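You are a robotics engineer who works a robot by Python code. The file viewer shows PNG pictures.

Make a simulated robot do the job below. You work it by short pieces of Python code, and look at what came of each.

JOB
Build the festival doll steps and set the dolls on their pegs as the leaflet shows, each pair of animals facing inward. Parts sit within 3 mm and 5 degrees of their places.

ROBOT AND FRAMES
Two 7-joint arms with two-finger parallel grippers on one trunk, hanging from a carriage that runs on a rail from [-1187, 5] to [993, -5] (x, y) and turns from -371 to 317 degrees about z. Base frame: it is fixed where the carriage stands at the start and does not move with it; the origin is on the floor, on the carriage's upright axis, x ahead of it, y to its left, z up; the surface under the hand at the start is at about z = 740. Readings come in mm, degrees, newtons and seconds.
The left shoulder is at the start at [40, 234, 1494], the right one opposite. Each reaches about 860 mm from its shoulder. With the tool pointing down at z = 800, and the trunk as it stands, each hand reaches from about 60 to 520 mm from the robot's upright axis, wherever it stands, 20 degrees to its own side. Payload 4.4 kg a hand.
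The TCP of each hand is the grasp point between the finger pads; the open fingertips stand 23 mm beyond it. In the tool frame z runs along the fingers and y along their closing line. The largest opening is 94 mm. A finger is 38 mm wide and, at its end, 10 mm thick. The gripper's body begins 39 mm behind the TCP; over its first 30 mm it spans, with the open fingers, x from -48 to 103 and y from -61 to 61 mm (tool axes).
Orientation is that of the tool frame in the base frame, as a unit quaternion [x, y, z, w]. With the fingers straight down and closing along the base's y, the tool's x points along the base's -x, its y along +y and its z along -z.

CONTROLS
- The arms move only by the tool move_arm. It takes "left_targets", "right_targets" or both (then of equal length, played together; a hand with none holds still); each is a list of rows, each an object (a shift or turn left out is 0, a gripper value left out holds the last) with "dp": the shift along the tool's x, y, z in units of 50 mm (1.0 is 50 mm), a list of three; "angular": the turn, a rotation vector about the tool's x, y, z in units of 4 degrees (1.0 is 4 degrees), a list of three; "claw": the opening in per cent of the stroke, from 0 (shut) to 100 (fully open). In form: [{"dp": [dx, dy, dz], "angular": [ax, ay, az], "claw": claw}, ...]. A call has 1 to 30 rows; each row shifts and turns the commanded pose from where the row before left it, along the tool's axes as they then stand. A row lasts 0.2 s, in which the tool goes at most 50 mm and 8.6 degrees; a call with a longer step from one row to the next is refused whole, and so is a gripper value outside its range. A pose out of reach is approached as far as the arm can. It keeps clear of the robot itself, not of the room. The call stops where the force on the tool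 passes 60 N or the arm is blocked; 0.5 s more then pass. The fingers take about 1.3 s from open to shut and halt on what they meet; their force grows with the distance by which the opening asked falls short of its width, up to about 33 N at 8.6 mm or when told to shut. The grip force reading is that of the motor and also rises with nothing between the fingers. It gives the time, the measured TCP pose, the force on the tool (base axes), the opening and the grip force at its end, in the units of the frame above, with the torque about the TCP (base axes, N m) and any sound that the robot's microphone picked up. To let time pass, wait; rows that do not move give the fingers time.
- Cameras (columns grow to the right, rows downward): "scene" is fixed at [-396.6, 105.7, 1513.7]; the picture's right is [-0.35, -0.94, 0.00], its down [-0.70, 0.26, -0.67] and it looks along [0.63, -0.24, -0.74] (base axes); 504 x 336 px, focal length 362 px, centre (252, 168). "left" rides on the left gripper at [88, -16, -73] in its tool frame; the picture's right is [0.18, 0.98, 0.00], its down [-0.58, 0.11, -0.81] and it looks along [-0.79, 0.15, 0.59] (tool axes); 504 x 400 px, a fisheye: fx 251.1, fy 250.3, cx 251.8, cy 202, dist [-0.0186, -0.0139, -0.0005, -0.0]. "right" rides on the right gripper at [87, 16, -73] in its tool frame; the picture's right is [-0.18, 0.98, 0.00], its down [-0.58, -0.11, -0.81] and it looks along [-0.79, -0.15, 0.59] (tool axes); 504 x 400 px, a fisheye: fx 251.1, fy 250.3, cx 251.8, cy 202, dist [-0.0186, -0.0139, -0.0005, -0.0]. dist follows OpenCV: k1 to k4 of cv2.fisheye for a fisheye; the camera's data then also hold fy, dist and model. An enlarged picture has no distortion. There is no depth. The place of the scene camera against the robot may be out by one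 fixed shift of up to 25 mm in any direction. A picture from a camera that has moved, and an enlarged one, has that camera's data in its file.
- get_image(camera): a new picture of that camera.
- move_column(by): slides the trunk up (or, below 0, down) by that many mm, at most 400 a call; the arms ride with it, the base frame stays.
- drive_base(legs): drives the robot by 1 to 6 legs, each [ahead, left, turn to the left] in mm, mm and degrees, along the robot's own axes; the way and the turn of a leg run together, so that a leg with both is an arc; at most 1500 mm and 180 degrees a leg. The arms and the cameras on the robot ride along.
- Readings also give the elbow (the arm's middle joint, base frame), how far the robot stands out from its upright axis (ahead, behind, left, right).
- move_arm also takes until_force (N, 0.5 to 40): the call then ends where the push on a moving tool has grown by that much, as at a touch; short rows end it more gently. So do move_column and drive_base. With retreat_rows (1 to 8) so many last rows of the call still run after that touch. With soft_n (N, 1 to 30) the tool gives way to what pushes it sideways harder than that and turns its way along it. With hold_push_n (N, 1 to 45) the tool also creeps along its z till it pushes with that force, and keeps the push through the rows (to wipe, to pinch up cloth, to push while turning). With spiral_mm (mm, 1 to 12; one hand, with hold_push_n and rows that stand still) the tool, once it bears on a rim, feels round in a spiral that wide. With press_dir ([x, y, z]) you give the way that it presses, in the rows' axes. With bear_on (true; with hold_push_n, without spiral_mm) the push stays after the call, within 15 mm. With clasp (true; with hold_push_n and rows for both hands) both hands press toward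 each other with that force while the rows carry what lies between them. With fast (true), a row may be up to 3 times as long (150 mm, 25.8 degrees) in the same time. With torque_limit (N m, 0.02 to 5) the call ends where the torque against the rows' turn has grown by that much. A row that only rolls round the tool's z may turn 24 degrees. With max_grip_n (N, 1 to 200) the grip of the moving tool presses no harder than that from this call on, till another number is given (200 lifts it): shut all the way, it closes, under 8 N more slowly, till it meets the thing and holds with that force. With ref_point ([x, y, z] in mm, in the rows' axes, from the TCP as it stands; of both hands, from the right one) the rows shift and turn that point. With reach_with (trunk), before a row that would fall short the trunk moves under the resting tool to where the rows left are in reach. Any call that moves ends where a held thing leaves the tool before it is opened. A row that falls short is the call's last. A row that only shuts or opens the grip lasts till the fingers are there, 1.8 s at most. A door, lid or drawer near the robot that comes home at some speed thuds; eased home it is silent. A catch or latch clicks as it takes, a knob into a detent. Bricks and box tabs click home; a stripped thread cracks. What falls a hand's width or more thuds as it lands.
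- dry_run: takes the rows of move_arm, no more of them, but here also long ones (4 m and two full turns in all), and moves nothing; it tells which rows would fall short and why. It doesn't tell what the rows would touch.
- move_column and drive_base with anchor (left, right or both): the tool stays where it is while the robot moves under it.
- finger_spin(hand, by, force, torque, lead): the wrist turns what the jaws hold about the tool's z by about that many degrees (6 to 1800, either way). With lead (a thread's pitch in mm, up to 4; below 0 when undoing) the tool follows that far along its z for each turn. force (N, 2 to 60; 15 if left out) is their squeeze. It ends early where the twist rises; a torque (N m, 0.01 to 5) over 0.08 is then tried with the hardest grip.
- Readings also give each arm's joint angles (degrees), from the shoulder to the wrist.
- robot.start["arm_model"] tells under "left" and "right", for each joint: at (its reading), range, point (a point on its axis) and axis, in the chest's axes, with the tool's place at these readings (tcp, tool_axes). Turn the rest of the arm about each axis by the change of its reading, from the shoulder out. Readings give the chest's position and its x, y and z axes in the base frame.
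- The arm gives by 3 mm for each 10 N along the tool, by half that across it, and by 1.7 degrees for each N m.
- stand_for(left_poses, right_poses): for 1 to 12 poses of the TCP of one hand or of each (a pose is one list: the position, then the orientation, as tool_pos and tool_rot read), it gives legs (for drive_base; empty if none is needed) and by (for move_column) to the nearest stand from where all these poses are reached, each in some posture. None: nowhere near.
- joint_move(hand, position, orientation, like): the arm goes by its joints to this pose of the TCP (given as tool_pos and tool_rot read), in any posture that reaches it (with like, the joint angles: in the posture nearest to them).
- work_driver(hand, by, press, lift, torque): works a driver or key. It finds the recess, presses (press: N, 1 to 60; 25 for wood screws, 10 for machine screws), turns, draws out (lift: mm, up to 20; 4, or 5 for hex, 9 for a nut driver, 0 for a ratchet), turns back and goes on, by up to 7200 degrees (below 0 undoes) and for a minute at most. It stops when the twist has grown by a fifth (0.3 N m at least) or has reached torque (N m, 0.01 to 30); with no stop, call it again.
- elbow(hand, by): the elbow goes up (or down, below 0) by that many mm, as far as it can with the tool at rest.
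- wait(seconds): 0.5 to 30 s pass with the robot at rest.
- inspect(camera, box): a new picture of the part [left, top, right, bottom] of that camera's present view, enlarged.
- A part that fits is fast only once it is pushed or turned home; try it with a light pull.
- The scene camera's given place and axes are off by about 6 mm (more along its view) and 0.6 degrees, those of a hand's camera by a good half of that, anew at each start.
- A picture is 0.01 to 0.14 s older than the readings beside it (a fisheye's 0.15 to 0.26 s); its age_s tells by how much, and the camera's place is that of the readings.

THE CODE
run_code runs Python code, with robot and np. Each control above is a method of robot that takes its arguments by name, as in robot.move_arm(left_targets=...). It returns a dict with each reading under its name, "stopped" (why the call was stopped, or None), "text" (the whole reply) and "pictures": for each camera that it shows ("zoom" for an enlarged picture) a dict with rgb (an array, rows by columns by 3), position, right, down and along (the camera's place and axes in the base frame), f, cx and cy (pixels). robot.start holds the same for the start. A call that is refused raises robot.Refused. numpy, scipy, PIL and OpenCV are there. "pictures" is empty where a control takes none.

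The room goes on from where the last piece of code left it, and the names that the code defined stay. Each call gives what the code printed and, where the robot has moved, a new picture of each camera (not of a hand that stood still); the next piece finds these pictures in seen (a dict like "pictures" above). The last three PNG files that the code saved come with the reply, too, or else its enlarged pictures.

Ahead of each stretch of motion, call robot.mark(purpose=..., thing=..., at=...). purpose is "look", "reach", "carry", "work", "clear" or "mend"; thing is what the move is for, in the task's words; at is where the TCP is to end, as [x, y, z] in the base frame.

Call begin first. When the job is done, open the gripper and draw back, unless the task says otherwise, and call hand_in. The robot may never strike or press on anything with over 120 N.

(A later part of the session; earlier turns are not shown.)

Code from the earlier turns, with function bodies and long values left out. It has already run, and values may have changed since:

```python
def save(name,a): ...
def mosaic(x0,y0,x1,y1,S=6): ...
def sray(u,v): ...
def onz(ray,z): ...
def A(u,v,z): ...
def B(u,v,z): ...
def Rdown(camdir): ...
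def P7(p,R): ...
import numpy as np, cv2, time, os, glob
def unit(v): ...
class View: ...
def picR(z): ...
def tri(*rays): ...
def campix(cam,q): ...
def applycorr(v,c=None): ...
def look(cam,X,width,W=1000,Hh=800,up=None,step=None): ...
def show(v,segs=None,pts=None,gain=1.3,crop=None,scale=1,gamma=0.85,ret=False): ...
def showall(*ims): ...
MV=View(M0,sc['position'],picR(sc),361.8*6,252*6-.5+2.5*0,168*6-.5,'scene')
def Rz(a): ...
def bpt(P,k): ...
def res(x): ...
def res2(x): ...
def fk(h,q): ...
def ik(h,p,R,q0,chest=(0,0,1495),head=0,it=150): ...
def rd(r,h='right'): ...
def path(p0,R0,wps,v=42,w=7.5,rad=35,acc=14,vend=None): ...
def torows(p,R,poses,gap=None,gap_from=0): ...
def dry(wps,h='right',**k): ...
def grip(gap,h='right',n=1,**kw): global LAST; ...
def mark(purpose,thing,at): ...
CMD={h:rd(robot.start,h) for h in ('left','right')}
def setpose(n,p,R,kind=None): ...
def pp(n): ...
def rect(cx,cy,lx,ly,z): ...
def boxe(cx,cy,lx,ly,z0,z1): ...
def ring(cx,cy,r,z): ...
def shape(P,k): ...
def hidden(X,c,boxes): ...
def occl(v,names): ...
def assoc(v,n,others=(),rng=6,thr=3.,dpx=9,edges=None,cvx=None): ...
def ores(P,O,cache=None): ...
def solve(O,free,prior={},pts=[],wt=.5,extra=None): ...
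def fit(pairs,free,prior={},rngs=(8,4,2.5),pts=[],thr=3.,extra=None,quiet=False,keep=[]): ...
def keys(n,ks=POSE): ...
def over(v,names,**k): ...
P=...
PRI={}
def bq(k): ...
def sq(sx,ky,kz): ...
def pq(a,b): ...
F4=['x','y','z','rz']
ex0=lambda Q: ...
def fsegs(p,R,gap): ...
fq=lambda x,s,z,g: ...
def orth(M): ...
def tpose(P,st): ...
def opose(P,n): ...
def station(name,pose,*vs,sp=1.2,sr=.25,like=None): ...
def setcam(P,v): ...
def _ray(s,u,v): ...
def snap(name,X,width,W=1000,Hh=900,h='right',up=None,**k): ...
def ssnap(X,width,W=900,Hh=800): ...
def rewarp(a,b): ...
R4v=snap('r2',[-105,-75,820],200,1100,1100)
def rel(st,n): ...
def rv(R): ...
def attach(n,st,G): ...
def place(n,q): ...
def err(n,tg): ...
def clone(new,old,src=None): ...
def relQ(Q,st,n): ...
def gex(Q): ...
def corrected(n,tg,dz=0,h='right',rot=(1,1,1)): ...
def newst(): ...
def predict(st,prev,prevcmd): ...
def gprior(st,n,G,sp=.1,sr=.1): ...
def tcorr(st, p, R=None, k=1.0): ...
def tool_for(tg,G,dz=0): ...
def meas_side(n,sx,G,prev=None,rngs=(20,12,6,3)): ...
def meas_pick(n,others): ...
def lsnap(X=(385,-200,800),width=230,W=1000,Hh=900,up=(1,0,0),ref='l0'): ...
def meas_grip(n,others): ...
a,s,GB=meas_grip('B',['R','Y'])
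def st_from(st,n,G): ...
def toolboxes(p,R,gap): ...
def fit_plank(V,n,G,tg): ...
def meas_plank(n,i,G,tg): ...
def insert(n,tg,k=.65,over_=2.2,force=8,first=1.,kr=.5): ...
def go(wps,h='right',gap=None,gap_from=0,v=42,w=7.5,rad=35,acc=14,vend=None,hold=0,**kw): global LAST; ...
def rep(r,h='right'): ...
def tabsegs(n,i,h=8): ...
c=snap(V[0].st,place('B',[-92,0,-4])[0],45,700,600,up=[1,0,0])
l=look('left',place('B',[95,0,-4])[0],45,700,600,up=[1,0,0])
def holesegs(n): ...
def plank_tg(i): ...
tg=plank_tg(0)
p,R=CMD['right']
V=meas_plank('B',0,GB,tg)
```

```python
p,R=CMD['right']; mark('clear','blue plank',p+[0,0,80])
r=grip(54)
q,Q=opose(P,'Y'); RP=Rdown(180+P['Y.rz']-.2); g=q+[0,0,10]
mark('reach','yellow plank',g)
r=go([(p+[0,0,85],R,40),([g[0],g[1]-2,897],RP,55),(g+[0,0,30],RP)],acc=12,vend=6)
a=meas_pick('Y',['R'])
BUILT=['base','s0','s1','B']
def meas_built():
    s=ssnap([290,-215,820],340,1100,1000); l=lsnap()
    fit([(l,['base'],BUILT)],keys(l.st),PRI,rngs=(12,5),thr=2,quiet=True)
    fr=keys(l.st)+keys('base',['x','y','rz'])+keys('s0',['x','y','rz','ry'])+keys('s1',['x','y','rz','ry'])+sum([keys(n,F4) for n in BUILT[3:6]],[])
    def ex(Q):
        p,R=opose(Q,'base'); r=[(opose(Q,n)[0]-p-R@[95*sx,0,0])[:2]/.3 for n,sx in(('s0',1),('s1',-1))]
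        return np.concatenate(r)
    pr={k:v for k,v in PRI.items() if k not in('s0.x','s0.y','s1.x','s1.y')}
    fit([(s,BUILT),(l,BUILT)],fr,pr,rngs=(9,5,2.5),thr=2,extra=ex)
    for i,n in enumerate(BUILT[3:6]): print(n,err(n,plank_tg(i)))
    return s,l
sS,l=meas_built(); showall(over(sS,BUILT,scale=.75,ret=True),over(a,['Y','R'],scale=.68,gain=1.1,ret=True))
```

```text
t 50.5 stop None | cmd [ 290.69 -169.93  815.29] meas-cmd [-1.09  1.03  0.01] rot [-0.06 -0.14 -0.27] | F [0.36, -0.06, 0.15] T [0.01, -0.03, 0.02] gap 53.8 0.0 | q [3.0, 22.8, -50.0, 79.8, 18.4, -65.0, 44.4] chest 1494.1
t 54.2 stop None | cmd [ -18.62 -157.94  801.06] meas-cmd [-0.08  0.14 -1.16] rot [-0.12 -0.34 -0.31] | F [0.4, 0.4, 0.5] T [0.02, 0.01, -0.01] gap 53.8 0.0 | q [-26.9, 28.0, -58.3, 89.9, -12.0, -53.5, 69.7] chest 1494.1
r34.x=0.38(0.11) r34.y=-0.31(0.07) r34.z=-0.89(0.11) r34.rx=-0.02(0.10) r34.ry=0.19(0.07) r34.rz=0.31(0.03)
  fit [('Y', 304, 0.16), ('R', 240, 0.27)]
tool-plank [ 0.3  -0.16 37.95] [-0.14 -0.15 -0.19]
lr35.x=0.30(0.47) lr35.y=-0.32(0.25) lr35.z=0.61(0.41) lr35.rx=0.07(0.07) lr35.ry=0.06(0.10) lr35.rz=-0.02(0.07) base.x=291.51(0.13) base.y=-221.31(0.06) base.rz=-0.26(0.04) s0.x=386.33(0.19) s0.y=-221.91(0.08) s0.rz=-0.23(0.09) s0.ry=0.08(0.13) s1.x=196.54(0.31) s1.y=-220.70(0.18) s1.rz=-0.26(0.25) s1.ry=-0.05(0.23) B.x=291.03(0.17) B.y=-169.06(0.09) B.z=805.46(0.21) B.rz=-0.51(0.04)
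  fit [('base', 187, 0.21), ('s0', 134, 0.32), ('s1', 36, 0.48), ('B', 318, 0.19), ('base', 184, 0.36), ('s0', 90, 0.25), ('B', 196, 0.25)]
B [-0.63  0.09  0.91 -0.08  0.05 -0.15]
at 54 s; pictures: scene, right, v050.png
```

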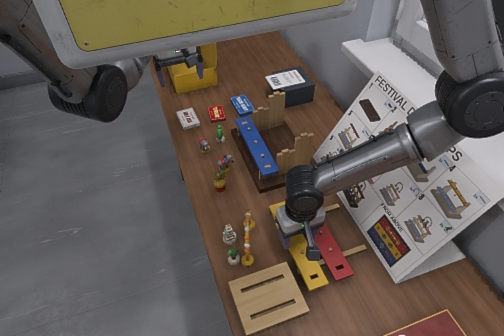

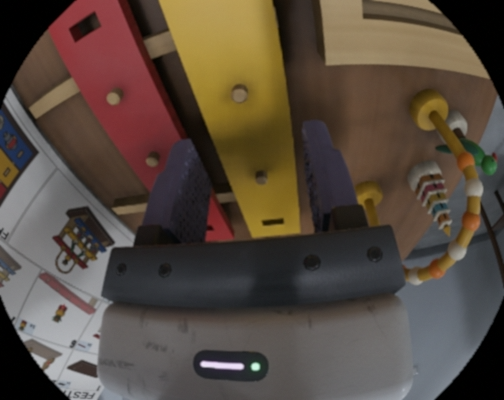

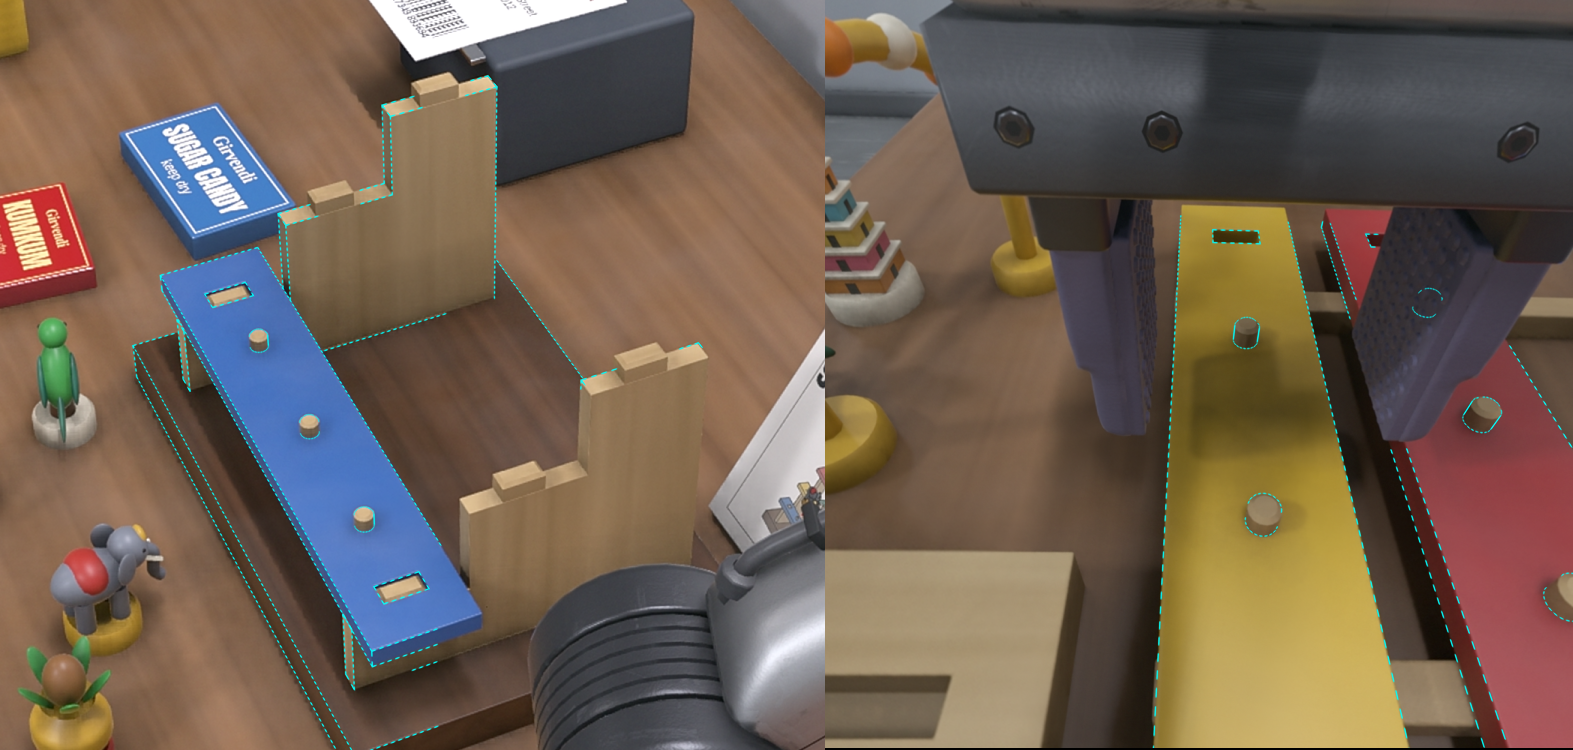

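```python
s=ssnap([30,-70,790],330,1000,900); w=rewarp(MV,s); 
showall(show(s,ret=True,scale=.85),cv2.resize(np.clip(w*1.4,0,255).astype(np.uint8),None,fx=.85,fy=.85))
b=snap(a.st,[20,-60,790],220,1100,900,up=[0,0,1]); show(b,gain=1.2)
for q,Q in path(p,R,[(p+[0,0,85],R,40),([g[0],g[1]-2,897],RP,55),(g+[0,0,30],RP)],acc=12,vend=6): print(q,end=' ')
print(LAST['text'])
```

```text
[ 290.69 -169.93  822.09] [ 290.69 -169.93  840.72] [ 289.82 -169.9   871.17] [ 263.88 -169.06  898.69] [ 222.23 -167.72  899.56] [ 180.5  -166.37  899.12] [ 138.77 -165.03  898.67] [  97.04 -163.68  898.23] [  55.31 -162.33  897.79] [  16.4  -161.03  895.13] [ -10.22 -159.79  876.69] [ -18.23 -159.    850.89] [ -18.62 -158.54  829.55] [ -18.62 -158.22  814.14] [ -18.62 -158.02  804.65] [ -18.62 -157.94  801.06] clock: 54.2
left_tool_pos: [450.1, -13.4, 980.5]
left_tool_rot: [0.0, 1.0, 0.0, 0.0]
left_wrist_force: [0.3, 0.4, 0.1]
left_ft_torque: [0.0, 0.0, 0.03]
left_finger_gap: 93.8
left_finger_force: 0.0
left_joint angles: [18.6, -6.2, -35.6, 75.2, 5.9, -93.9, 36.0]
left_elbow: [180.9, 174.2, 1149.4]
right_tool_pos: [-18.7, -157.8, 799.9]
right_tool_rot: [0.006, 1.0, -0.001, 0.003]
right_wrist_force: [0.4, 0.4, 0.5]
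right_ft_torque: [0.02, 0.01, -0.01]
right_finger_gap: 53.8
right_finger_force: 0.0
right_joint angles: [-26.9, 28.0, -58.3, 89.9, -12.0, -53.5, 69.7]
right_elbow: [-98.0, -387.3, 1179.9]
right joints allow a turn about the tool's z of: [150.0, -310.0]
trunk travel left (down, up): [-631.0, 139.0]
robot x, y, heading: [-0.4, 1.3, -0.0]
stands out: [502.0, 176.0, 298.0, 469.0]
chest position: [0.3, -0.8, 1494.1]
chest axes: [[1.0, 0.0, -0.0001], [0.0, 1.0, 0.0], [0.0001, 0.0, 1.0]]
at 54 s; pictures: v051.png, v052.png
```

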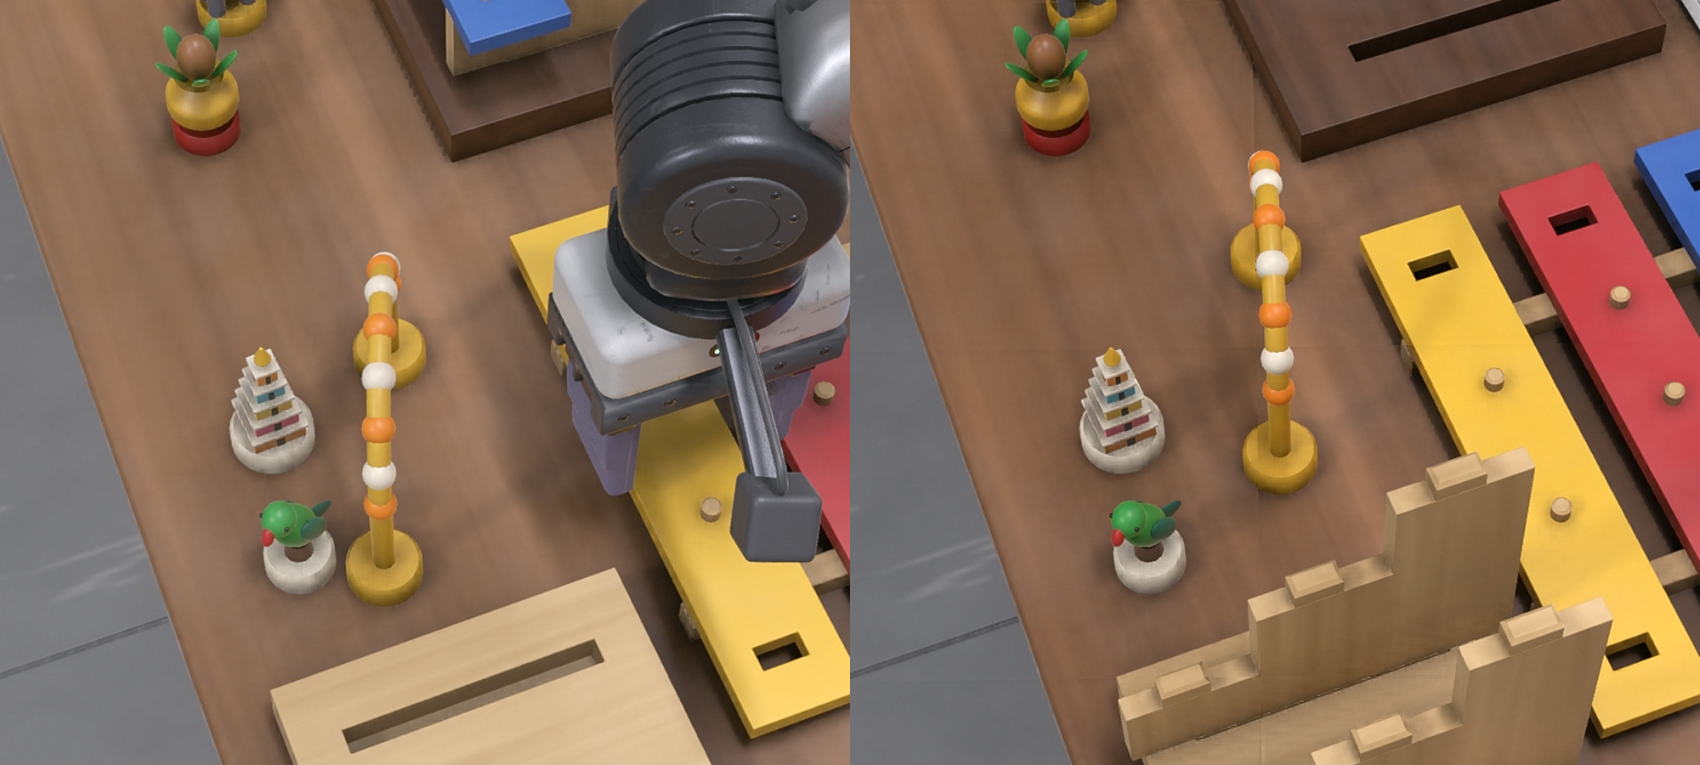

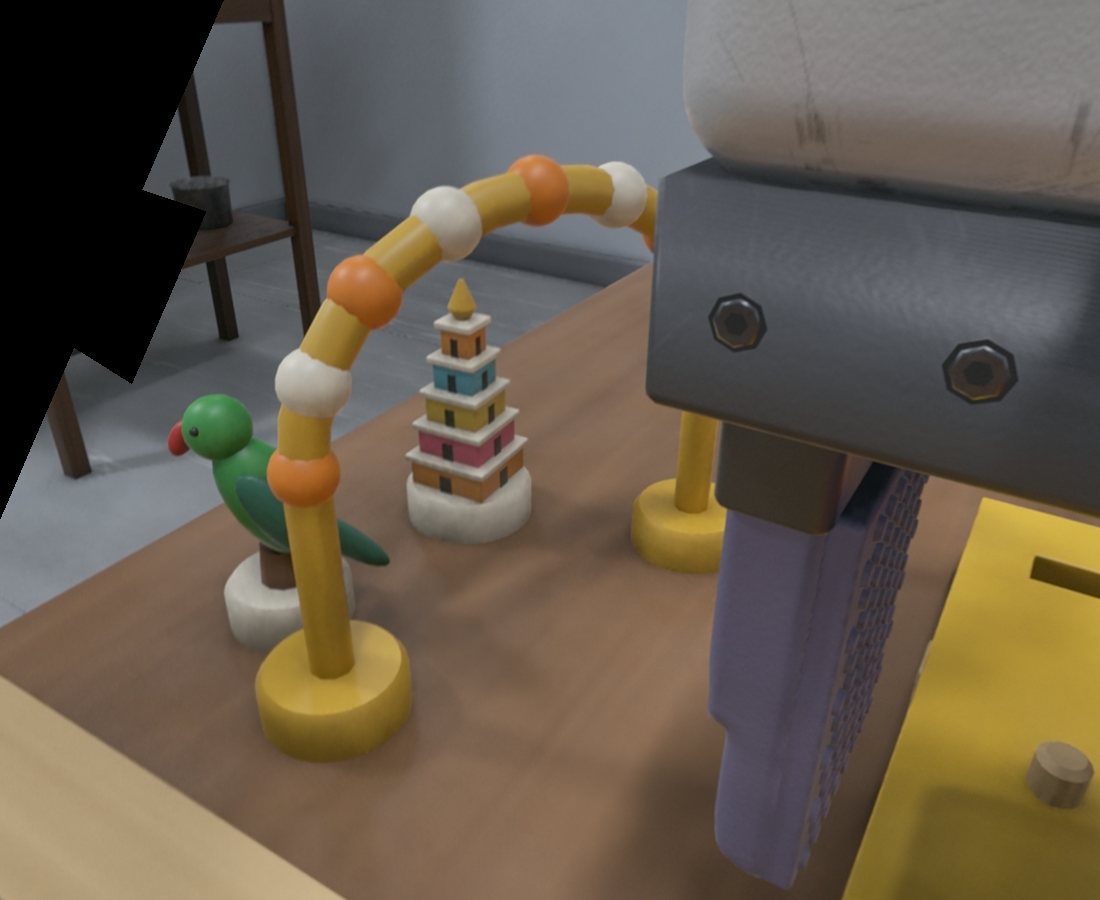

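```python
p,R=CMD['right']
r=go([(p-[0,0,28.5],R)],v=16,acc=8)
r=grip(0)
a,s,GY=meas_grip('Y',['R'])
assert abs(LAST['right_finger_gap']-45)<1 and abs(GY[0][2]-9)<2.5 and abs(GY[0][1])<1
P['h1']+=.5; P['rise']-=.4
tg=plank_tg(1); p1,R1=tool_for(tg,GY); print(tg[0],p1); p,R=CMD['right']
mark('carry','yellow plank',p1)
r=go([(p+[0,0,60],R,25),([25,-175,905],None,45),([p1[0],p1[1]+8,905],R1,30),(p1+[0,1,28],R1,8),(p1+[0,0,13],R1)],acc=11,vend=4)
V=meas_plank('Y',1,GY,tg)
```

```text
t 55.2 stop None | cmd [ -18.62 -157.94  772.56] meas-cmd [ 1.02 -1.46 -1.56] rot [-0.12 -0.34 -0.19] | F [0.0, -0.4, 0.5] T [0.01, -0.02, 0.0] gap 53.8 0.0 | q [-25.1, 25.3, -58.0, 82.4, -12.1, -49.0, 69.6] chest 1494.1
t 56.4 stop None | cmd [ -18.62 -157.94  772.56] meas-cmd [ 1.32 -1.16 -1.46] rot [-0.12 -0.34 -0.31] | F [-0.13, 0.11, -0.23] T [-0.05, 0.01, -0.01] gap 44.7 33.0 | q [-25.1, 25.3, -58.0, 82.5, -12.1, -49.1, 69.6] chest 1494.1
r36.x=-0.36(0.13) r36.y=0.79(0.09) r36.z=-0.56(0.15) r36.rx=0.02(0.11) r36.ry=0.21(0.10) r36.rz=0.23(0.07) Y.x=-18.69(0.09) Y.y=-158.01(0.07) Y.rz=-0.32(0.05) Y.rx=0.03(0.30)
  fit [('Y', 189, 0.26), ('R', 166, 0.4), ('Y', 160, 0.18)]
[1.06 0.3  9.48] [0.13 0.13 0.14]
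[ 291.46 -219.3   847.28] [ 292.5  -219.59  856.76]
t 60.5 stop None | cmd [ 292.5  -219.59  869.76] meas-cmd [ 0.4  -0.21 -0.36] rot [ 0.01 -0.21 -0.07] | F [-0.8, -0.7, -1.6] T [-0.02, 0.0, 0.0] gap 44.7 32.5 | q [1.5, 32.5, -47.7, 93.3, 23.5, -70.7, 44.4] chest 1494.3
first [ 1.47  0.31 12.6  -0.15  0.2  -0.01]
r37.x=0.82(0.09) r37.y=0.91(0.08) r37.z=0.61(0.09) r37.rx=-0.21(0.05) r37.ry=0.17(0.06) r37.rz=0.22(0.03) Y.x=292.49(0.10) Y.y=-218.66(0.09) Y.z=860.58(0.13) Y.rx=0.03(0.18) Y.ry=0.06(0.07) Y.rz=-0.28(0.05) lr38.x=0.08(0.31) lr38.y=-0.11(0.37) lr38.z=-0.17(0.51) lr38.rx=-0.08(0.12) lr38.ry=0.10(0.07) lr38.rz=-0.04(0.06)
  fit [('Y', 212, 0.34), ('base', 49, 0.18), ('s1', 55, 1.09), ('B', 243, 0.34), ('Y', 155, 0.18), ('Y', 123, 0.37), ('base', 47, 0.28), ('s0', 46, 0.28), ('B', 194, 0.21)]
ERR [ 1.03  0.64 13.3   0.03  0.06  0.08] G [1.26 0.27 9.42] [0.35 0.24 0.07]
at 60 s; pictures: scene, right, v053.png
```

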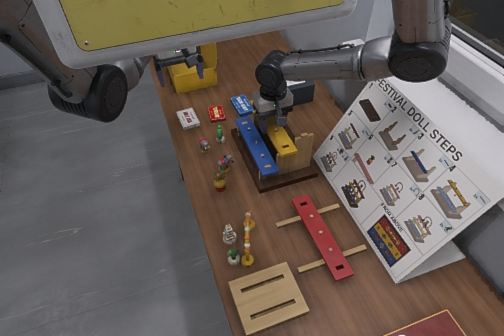

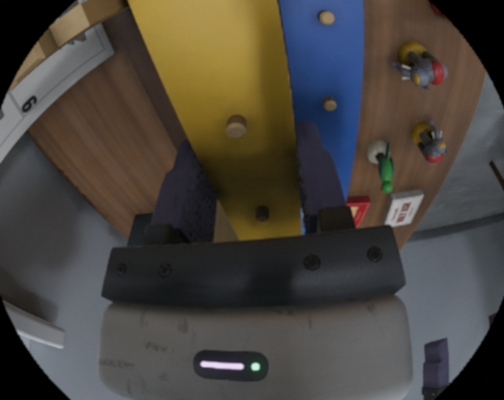

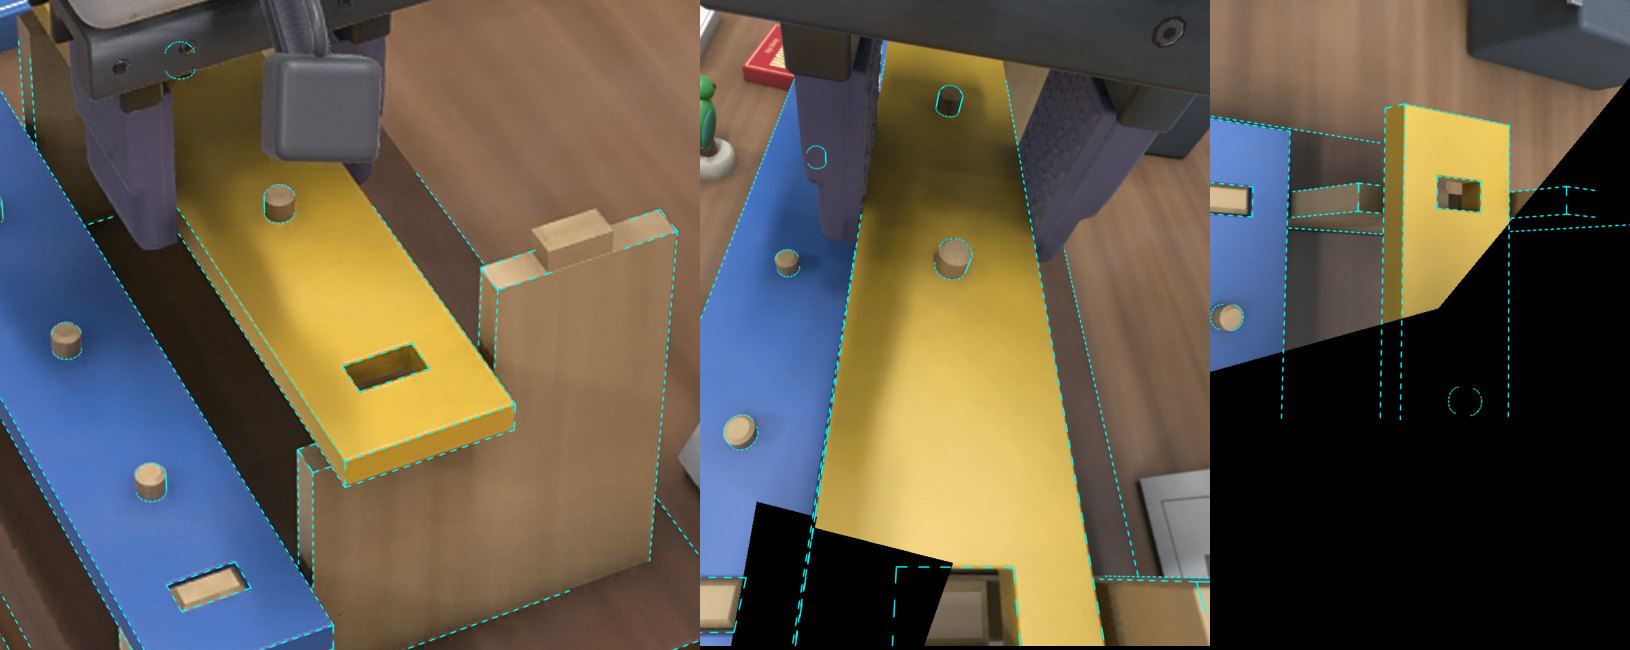

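```python
r=insert('Y',tg,k=.85,over_=2.0,force=10,first=1.5)
V=meas_plank('Y',1,GY,tg)
```

```text
t 62.1 stop stopped in row 5 (right hand): the force on the tool changed by as much as was asked; the commanded pose now lies on the row's line, as far along as the tool got | cmd [ 291.62 -220.14  857.1 ] meas-cmd [ 1.08 -0.26 -0.  ] rot [ 0.01 -0.21 -0.03] | F [-0.5, 0.6, 0.6] T [0.02, 0.03, 0.02] gap 44.7 33.2 | q [1.5, 31.7, -47.8, 90.7, 23.3, -68.7, 43.7] chest 1494.2
first [ 0.8  -0.94 -0.14 -0.09  0.11 -0.02]
r39.x=0.74(0.03) r39.y=0.35(0.08) r39.z=0.28(0.08) r39.rx=0.10(0.05) r39.ry=0.41(0.03) r39.rz=0.14(0.02) Y.x=291.94(0.06) Y.y=-219.69(0.09) Y.z=847.90(0.12) Y.rx=-0.04(0.18) Y.ry=0.18(0.08) Y.rz=-0.30(0.06) lr40.x=0.08(0.36) lr40.y=0.46(0.37) lr40.z=0.13(0.55) lr40.rx=-0.04(0.12) lr40.ry=0.12(0.08) lr40.rz=-0.07(0.07)
  fit [('Y', 206, 0.28), ('base', 49, 0.26), ('s1', 99, 0.28), ('B', 240, 0.22), ('Y', 156, 0.43), ('Y', 125, 0.47), ('base', 33, 0.32), ('s0', 46, 0.34), ('B', 194, 0.31)]
ERR [ 0.48 -0.39  0.62 -0.04  0.18  0.07] G [1.49 0.35 9.48] [-0.02  0.11  0.14]
at 62 s; pictures: scene, right, v054.png
```

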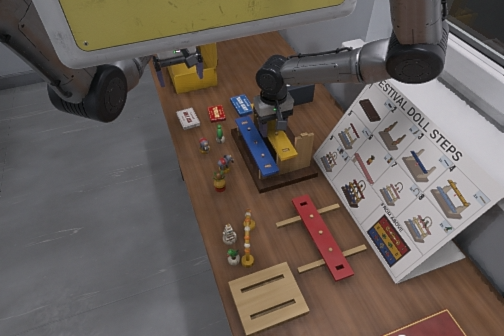

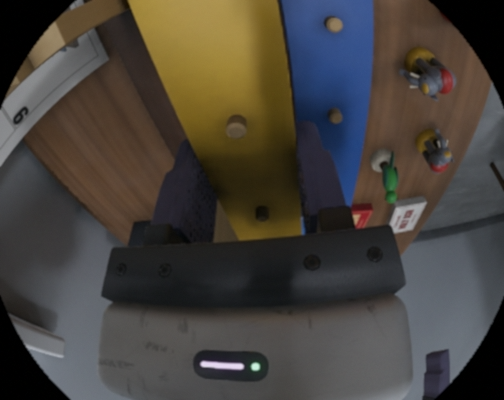

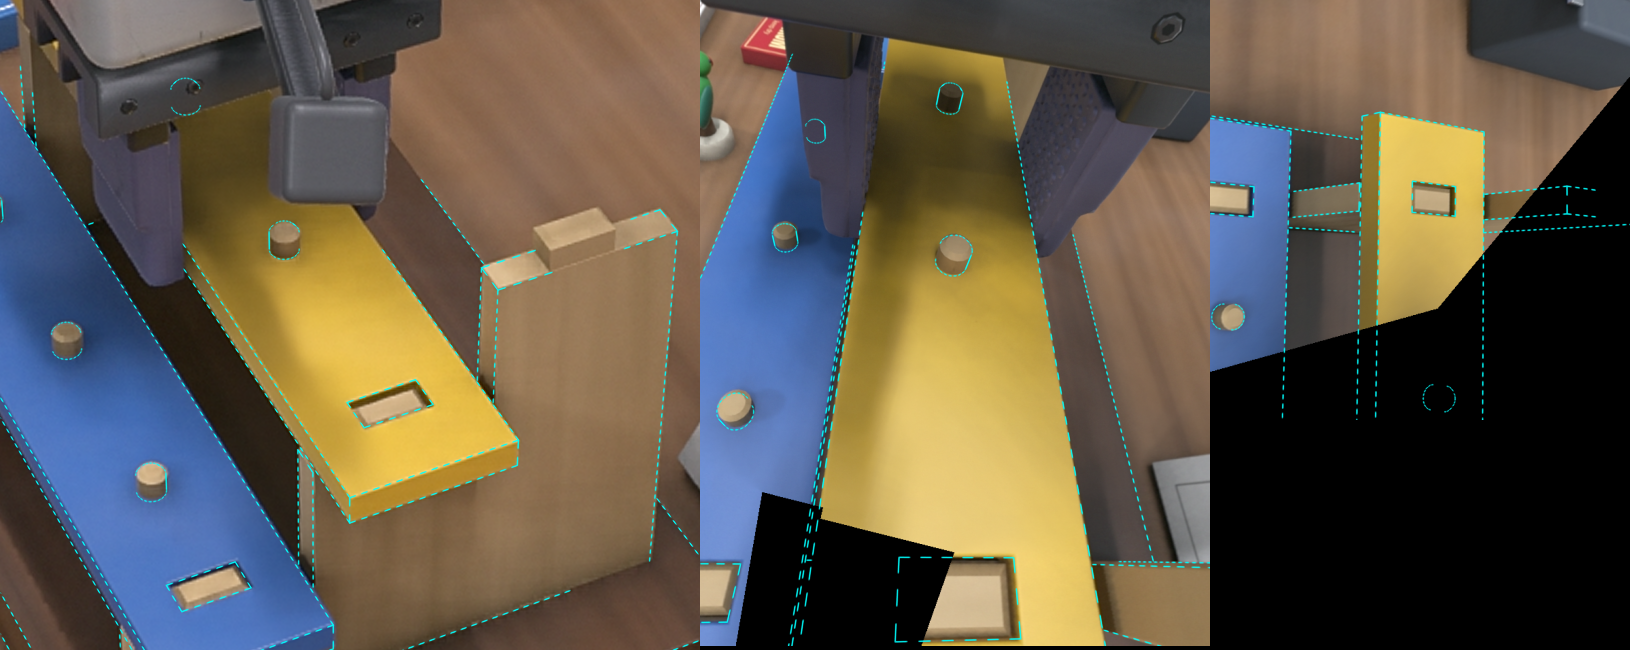

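```python
s=ssnap(opose(P,'R')[0],300); O=fit([(s,['R'])],keys('R',['x','y','rz']),{},rngs=(15,5,2.5))
p,R=CMD['right']; mark('clear','yellow plank',p+[0,0,80])
r=grip(54)
q,Q=opose(P,'R'); RP=Rdown(180+P['R.rz']-.1); g=q+[0,0,10]
mark('reach','red plank',g)
r=go([(p+[0,0,85],R,40),([g[0]+10,g[1],935],RP,80),(g+[0,0,50],RP,15),(g+[0,0,25],RP)],acc=12,vend=6)
a=meas_pick('R',[])
BUILT=['base','s0','s1','B','Y']
sS,l=meas_built(); showall(over(sS,BUILT,scale=.7,ret=True),over(a,['R'],scale=.6,gain=1.1,ret=True))
```

```text
R.x=-18.87(0.08) R.y=-222.28(0.05) R.rz=-0.18(0.04)
  fit [('R', 361, 0.11)]
t 63.1 stop None | cmd [ 291.62 -220.14  857.1 ] meas-cmd [-0.12 -1.46  0.5 ] rot [ 0.01 -0.21 -0.03] | F [0.03, 0.75, 0.03] T [0.04, -0.01, 0.04] gap 54.3 0.1 | q [1.4, 31.8, -47.8, 90.7, 23.3, -68.7, 43.7] chest 1494.3
t 66.8 stop None | cmd [ -18.87 -222.28  796.05] meas-cmd [-0.03  0.28  0.45] rot [-0.12 -0.34 -0.29] | F [0.5, -0.1, 0.8] T [0.01, 0.01, 0.0] gap 54.3 0.0 | q [-29.1, 34.1, -54.2, 90.5, -8.8, -47.5, 67.3] chest 1493.9
r41.x=0.38(0.11) r41.y=0.79(0.15) r41.z=1.86(0.14) r41.rx=-0.13(0.22) r41.ry=0.29(0.09) r41.rz=0.23(0.04)
  fit [('R', 300, 0.19)]
tool-plank [ 0.35  1.07 37.3 ] [-0.24 -0.06 -0.16]
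lr42.x=-0.32(0.53) lr42.y=0.09(0.34) lr42.z=0.57(0.37) lr42.rx=0.03(0.09) lr42.ry=-0.11(0.10) lr42.rz=0.08(0.07) base.x=291.43(0.08) base.y=-221.36(0.06) base.rz=-0.23(0.04) s0.x=386.67(0.22) s0.y=-222.11(0.09) s0.rz=-0.30(0.13) s0.ry=0.15(0.18) s1.x=196.39(0.28) s1.y=-221.35(0.12) s1.rz=-0.10(0.23) s1.ry=0.06(0.20) B.x=291.57(0.17) B.y=-169.68(0.09) B.z=805.03(0.21) B.rz=-0.27(0.03) Y.x=292.28(0.20) Y.y=-220.23(0.11) Y.z=847.25(0.23) Y.rz=-0.26(0.04)
  fit [('base', 255, 0.21), ('s0', 120, 0.35), ('s1', 95, 0.36), ('B', 341, 0.22), ('Y', 321, 0.16), ('base', 144, 0.41), ('s0', 57, 0.34), ('B', 191, 0.25), ('Y', 131, 0.54)]
B [-0.23 -0.1  -0.02 -0.08  0.05 -0.04]
Y [ 0.59 -0.5  -0.03 -0.04  0.18 -0.03]
at 67 s; pictures: scene, right, v055.png
```

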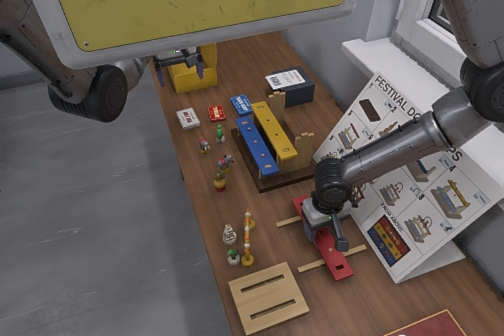

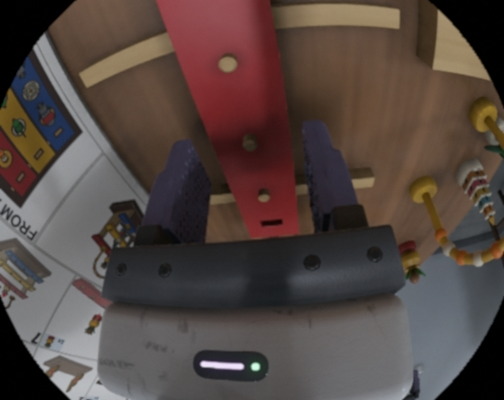

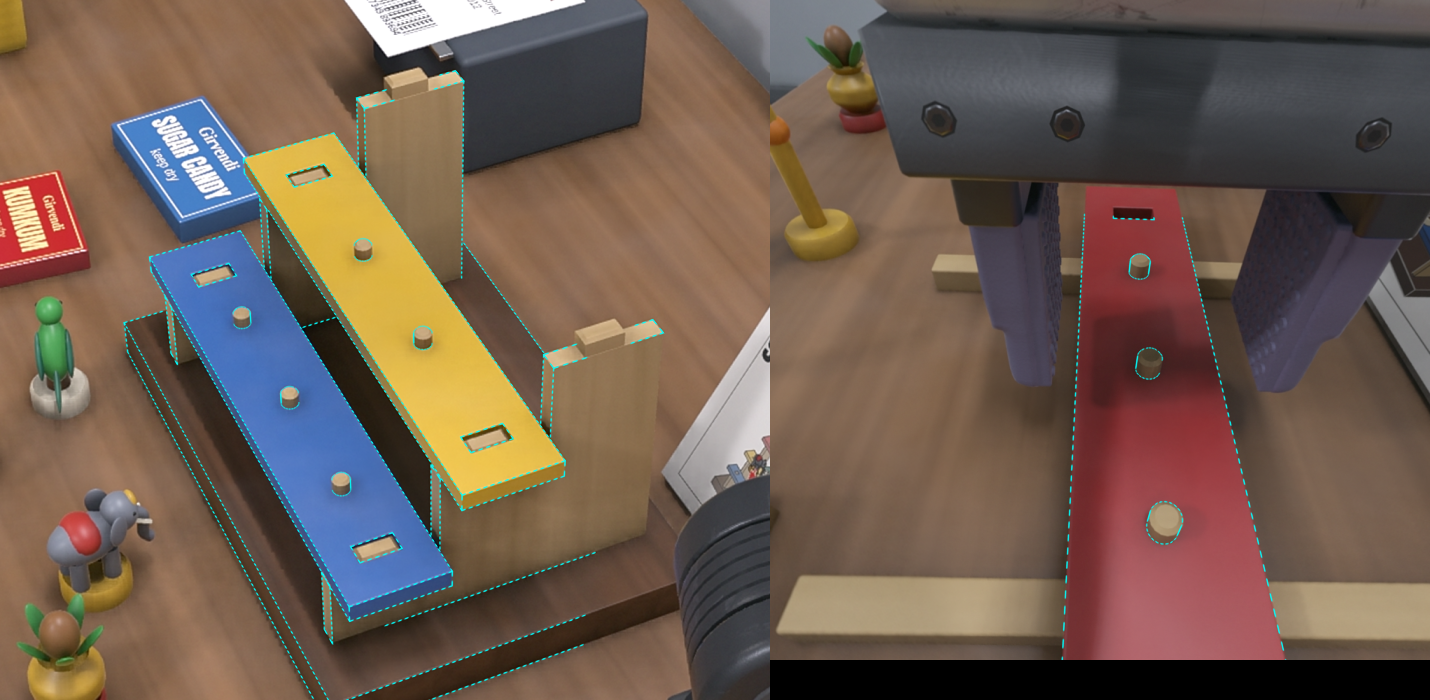

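```python
p,R=CMD['right']
r=go([(p-[0,.5,27],R)],v=16,acc=8)
r=grip(0)
st=newst(); q,Q=opose(P,'R'); a=snap(st,q+[0,15,0],230,1100,1100,up=[1,0,0]); s=ssnap(q,300,1000,1000)
fit([(s,['R'])],keys('R',['x','y','rz']),PRI,rngs=(12,5,2.5)); fit([(a,['R'])],keys(st),PRI,rngs=(30,12,5,2.5)); GR=rel(st,'R'); print(GR[0],rv(Rdown(180)@GR[1]))
assert abs(LAST['right_finger_gap']-45)<1 and abs(GR[0][2]-9)<2.5 and abs(GR[0][1])<1
tg=plank_tg(2); p1,R1=tool_for(tg,GR); print(tg[0],p1); p,R=CMD['right']
mark('carry','red plank',p1)
r=go([([p[0]+5,p[1]-5,948],R,58),([p1[0],p1[1],948],R1,30),(p1+[0,0,13],R1)],acc=11,vend=4)
def meas_red():
    n='R'; G=GR; st=newst(); c=CMD['right'][0]; a=snap(st,c+[-10,20,-30],270,1200,1200,up=[1,0,0]); s=ssnap(tg[0]+[-10,0,-10],290,1100,1000)
    attach(n,st,G); fit([(a,['B','Y'],[n]+BUILT)],keys(st),PRI,rngs=(30,12,5),quiet=True); attach(n,st,G); print(err(n,tg))
    s.tool=a.tool=(*tpose(P,st),LAST['right_finger_gap'])
    fit([(a,[n]+BUILT),(s,[n],BUILT)],keys(st)+keys(n),PRI,rngs=(10,5,2.5),thr=2,extra=gprior(st,n,G,.3,.4))
    print('ERR',err(n,tg),'G',rel(st,n)[0],rv(Rdown(180)@rel(st,n)[1]))
    showall(over(s,[n]+BUILT,scale=.7,ret=True),over(a,[n]+BUILT,scale=.58,ret=True)); return a,s
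V=meas_red()
```

```text
t 68.0 stop None | cmd [ -18.87 -222.78  769.05] meas-cmd [ 0.07 -0.22 -0.65] rot [-0.12 -0.34 -0.29] | F [0.1, 0.6, 0.3] T [0.02, 0.0, 0.03] gap 54.3 0.0 | q [-27.2, 31.2, -54.2, 83.1, -8.8, -43.3, 66.8] chest 1493.9
t 69.3 stop None | cmd [ -18.87 -222.78  769.05] meas-cmd [ 0.17 -0.82 -0.55] rot [-0.   -0.34 -0.29] | F [-0.18, 0.04, 0.17] T [-0.03, -0.06, 0.03] gap 44.7 32.3 | q [-27.3, 31.3, -54.2, 83.2, -8.8, -43.2, 66.8] chest 1493.9
R.x=-19.15(0.09) R.y=-222.68(0.07) R.rz=-0.34(0.04)
  fit [('R', 173, 0.1)]
r43.x=-0.14(0.12) r43.y=0.66(0.08) r43.z=-0.53(0.16) r43.rx=-0.08(0.23) r43.ry=0.25(0.14) r43.rz=0.20(0.07)
  fit [('R', 195, 0.33)]
[0.32 0.27 6.91] [0.08 0.1  0.04]
[ 291.6  -269.88  889.52] [ 291.91 -270.14  896.43]
t 73.4 stop None | cmd [ 291.91 -270.14  909.43] meas-cmd [ 2.19 -0.86 -0.23] rot [-0.03 -0.25 -0.31] | F [-0.6, 0.0, -0.5] T [0.0, 0.0, 0.02] gap 44.7 32.6 | q [0.1, 41.1, -45.0, 101.1, 29.2, -71.8, 43.7] chest 1495.3
[ 2.48  0.42 14.68 -0.03  0.14 -0.04]
r44.x=-0.38(0.12) r44.y=1.49(0.09) r44.z=0.64(0.17) r44.rx=0.18(0.06) r44.ry=0.01(0.06) r44.rz=0.10(0.04) R.x=293.49(0.12) R.y=-269.22(0.10) R.z=902.77(0.19) R.rx=0.33(0.23) R.ry=-0.19(0.10) R.rz=-0.39(0.06)
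  fit [('R', 256, 0.49), ('B', 194, 0.27), ('Y', 143, 0.29), ('R', 202, 0.64)]
ERR [ 1.89  0.65 13.25  0.33 -0.19 -0.16] G [0.27 0.28 7.06] [0.26 0.15 0.08]
at 73 s; pictures: scene, right, v056.png
```

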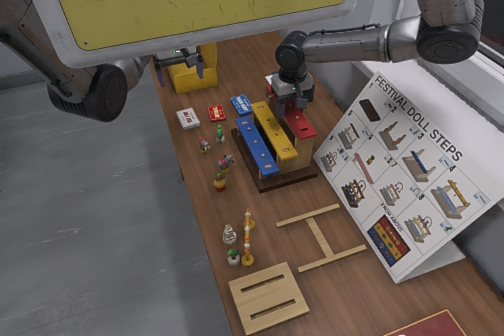

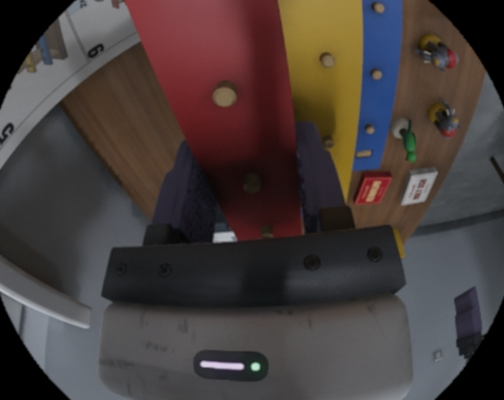

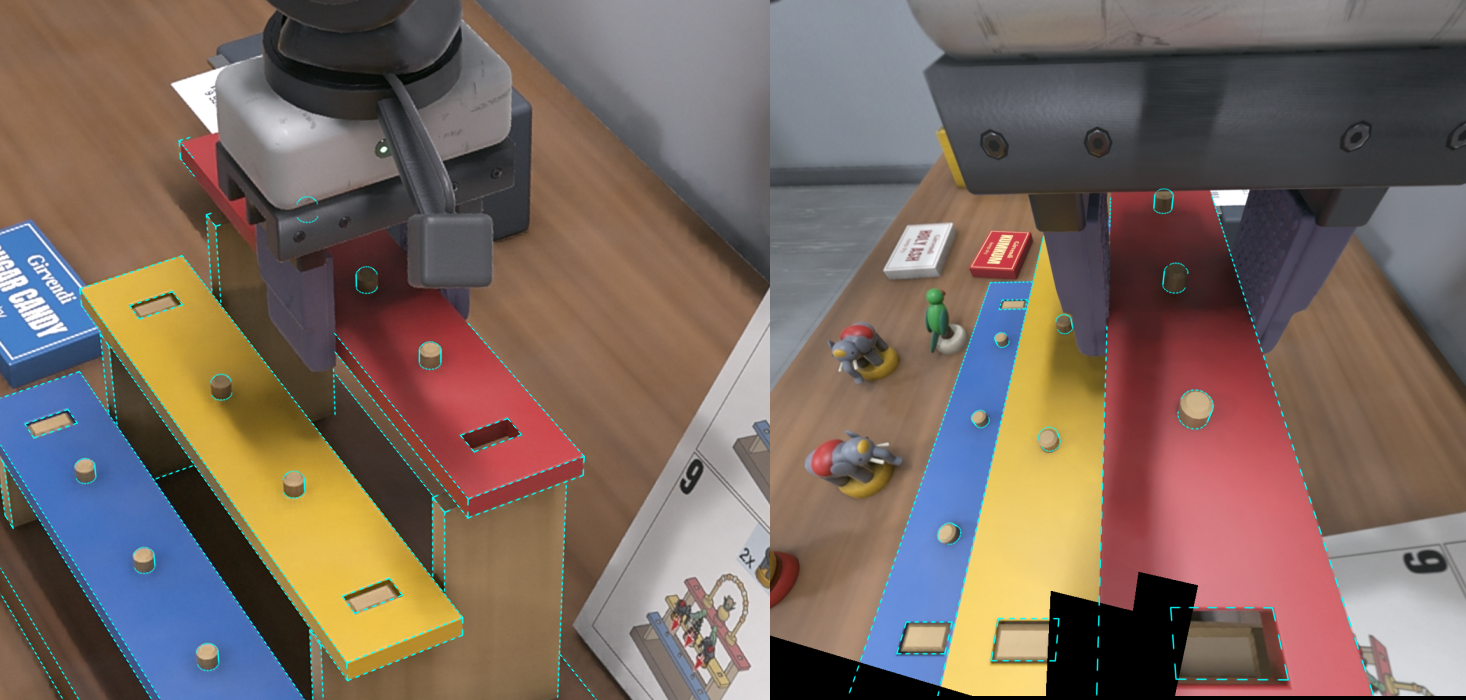

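```python
r=insert('R',tg,k=.9,over_=2.0,force=10,first=1.5)
V=meas_red()
```

```text
t 74.7 stop None | cmd [ 290.2  -270.72  894.18] meas-cmd [2.3  1.42 2.42] rot [ 0.08 -0.02 -0.27] | F [-0.4, 0.1, 8.2] T [-0.01, 0.09, 0.03] gap 44.7 32.9 | q [-0.1, 40.3, -45.3, 98.8, 28.7, -70.1, 42.9] chest 1495.5
[ 0.31  0.04 -0.81  0.05  0.13  0.06]
r45.x=-0.22(0.10) r45.y=-1.07(0.07) r45.z=-0.33(0.15) r45.rx=-0.08(0.06) r45.ry=0.21(0.06) r45.rz=0.27(0.03) R.x=292.02(0.10) R.y=-270.16(0.08) R.z=889.42(0.16) R.rx=0.13(0.23) R.ry=-0.01(0.08) R.rz=-0.18(0.06)
  fit [('R', 234, 0.4), ('B', 191, 0.42), ('Y', 255, 0.44), ('R', 192, 0.43)]
ERR [ 0.43 -0.29 -0.1   0.13 -0.01  0.05] G [0.25 0.21 6.85] [ 0.21 -0.1   0.01]
at 75 s; pictures: scene, right, v057.png
```

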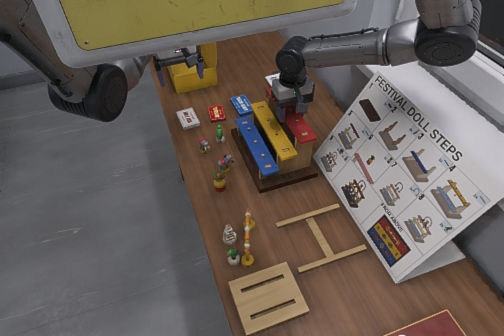

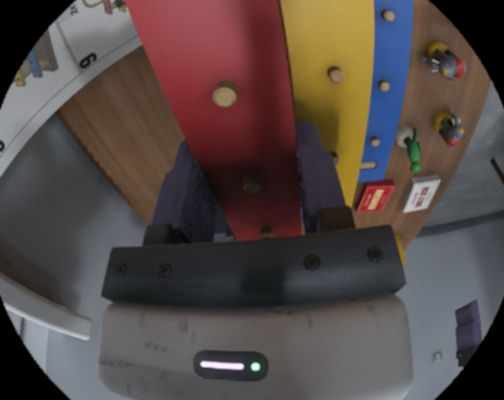

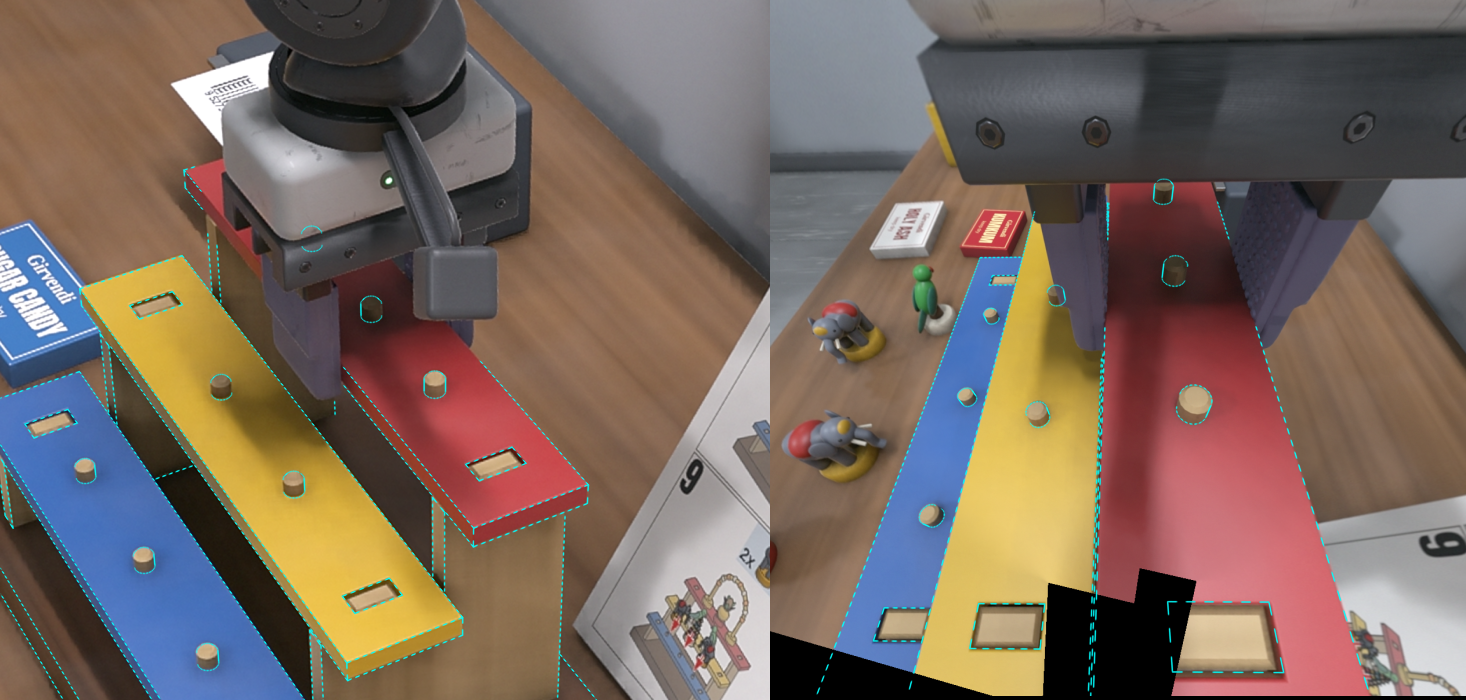

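```python
BUILT=['base','s0','s1','B','Y','R']; VB=b; st45=V[0].st
DP=dict(par1=(396,-94),el1=(373,-38),el2=(279,-71),pot=(215,-37),tower=(53,-12),par2=(-4,-4))
DS={n:ssnap([x,y,770],90,500,500) for n,(x,y) in DP.items()}
DR={n:snap(st45,[*DP[n],770],90,500,500,up=[0,0,1]) for n in('par1','el1','el2','pot')}
showall(*[show(DS[n],ret=True) for n in('pot','tower','par2')]); showall(*[show(DS[n],ret=True) for n in('par1','el1','el2')]); showall(*[show(v,ret=True) for v in DR.values()])
```

```text
at 75 s; pictures: v058.png, v059.png, v060.png
```

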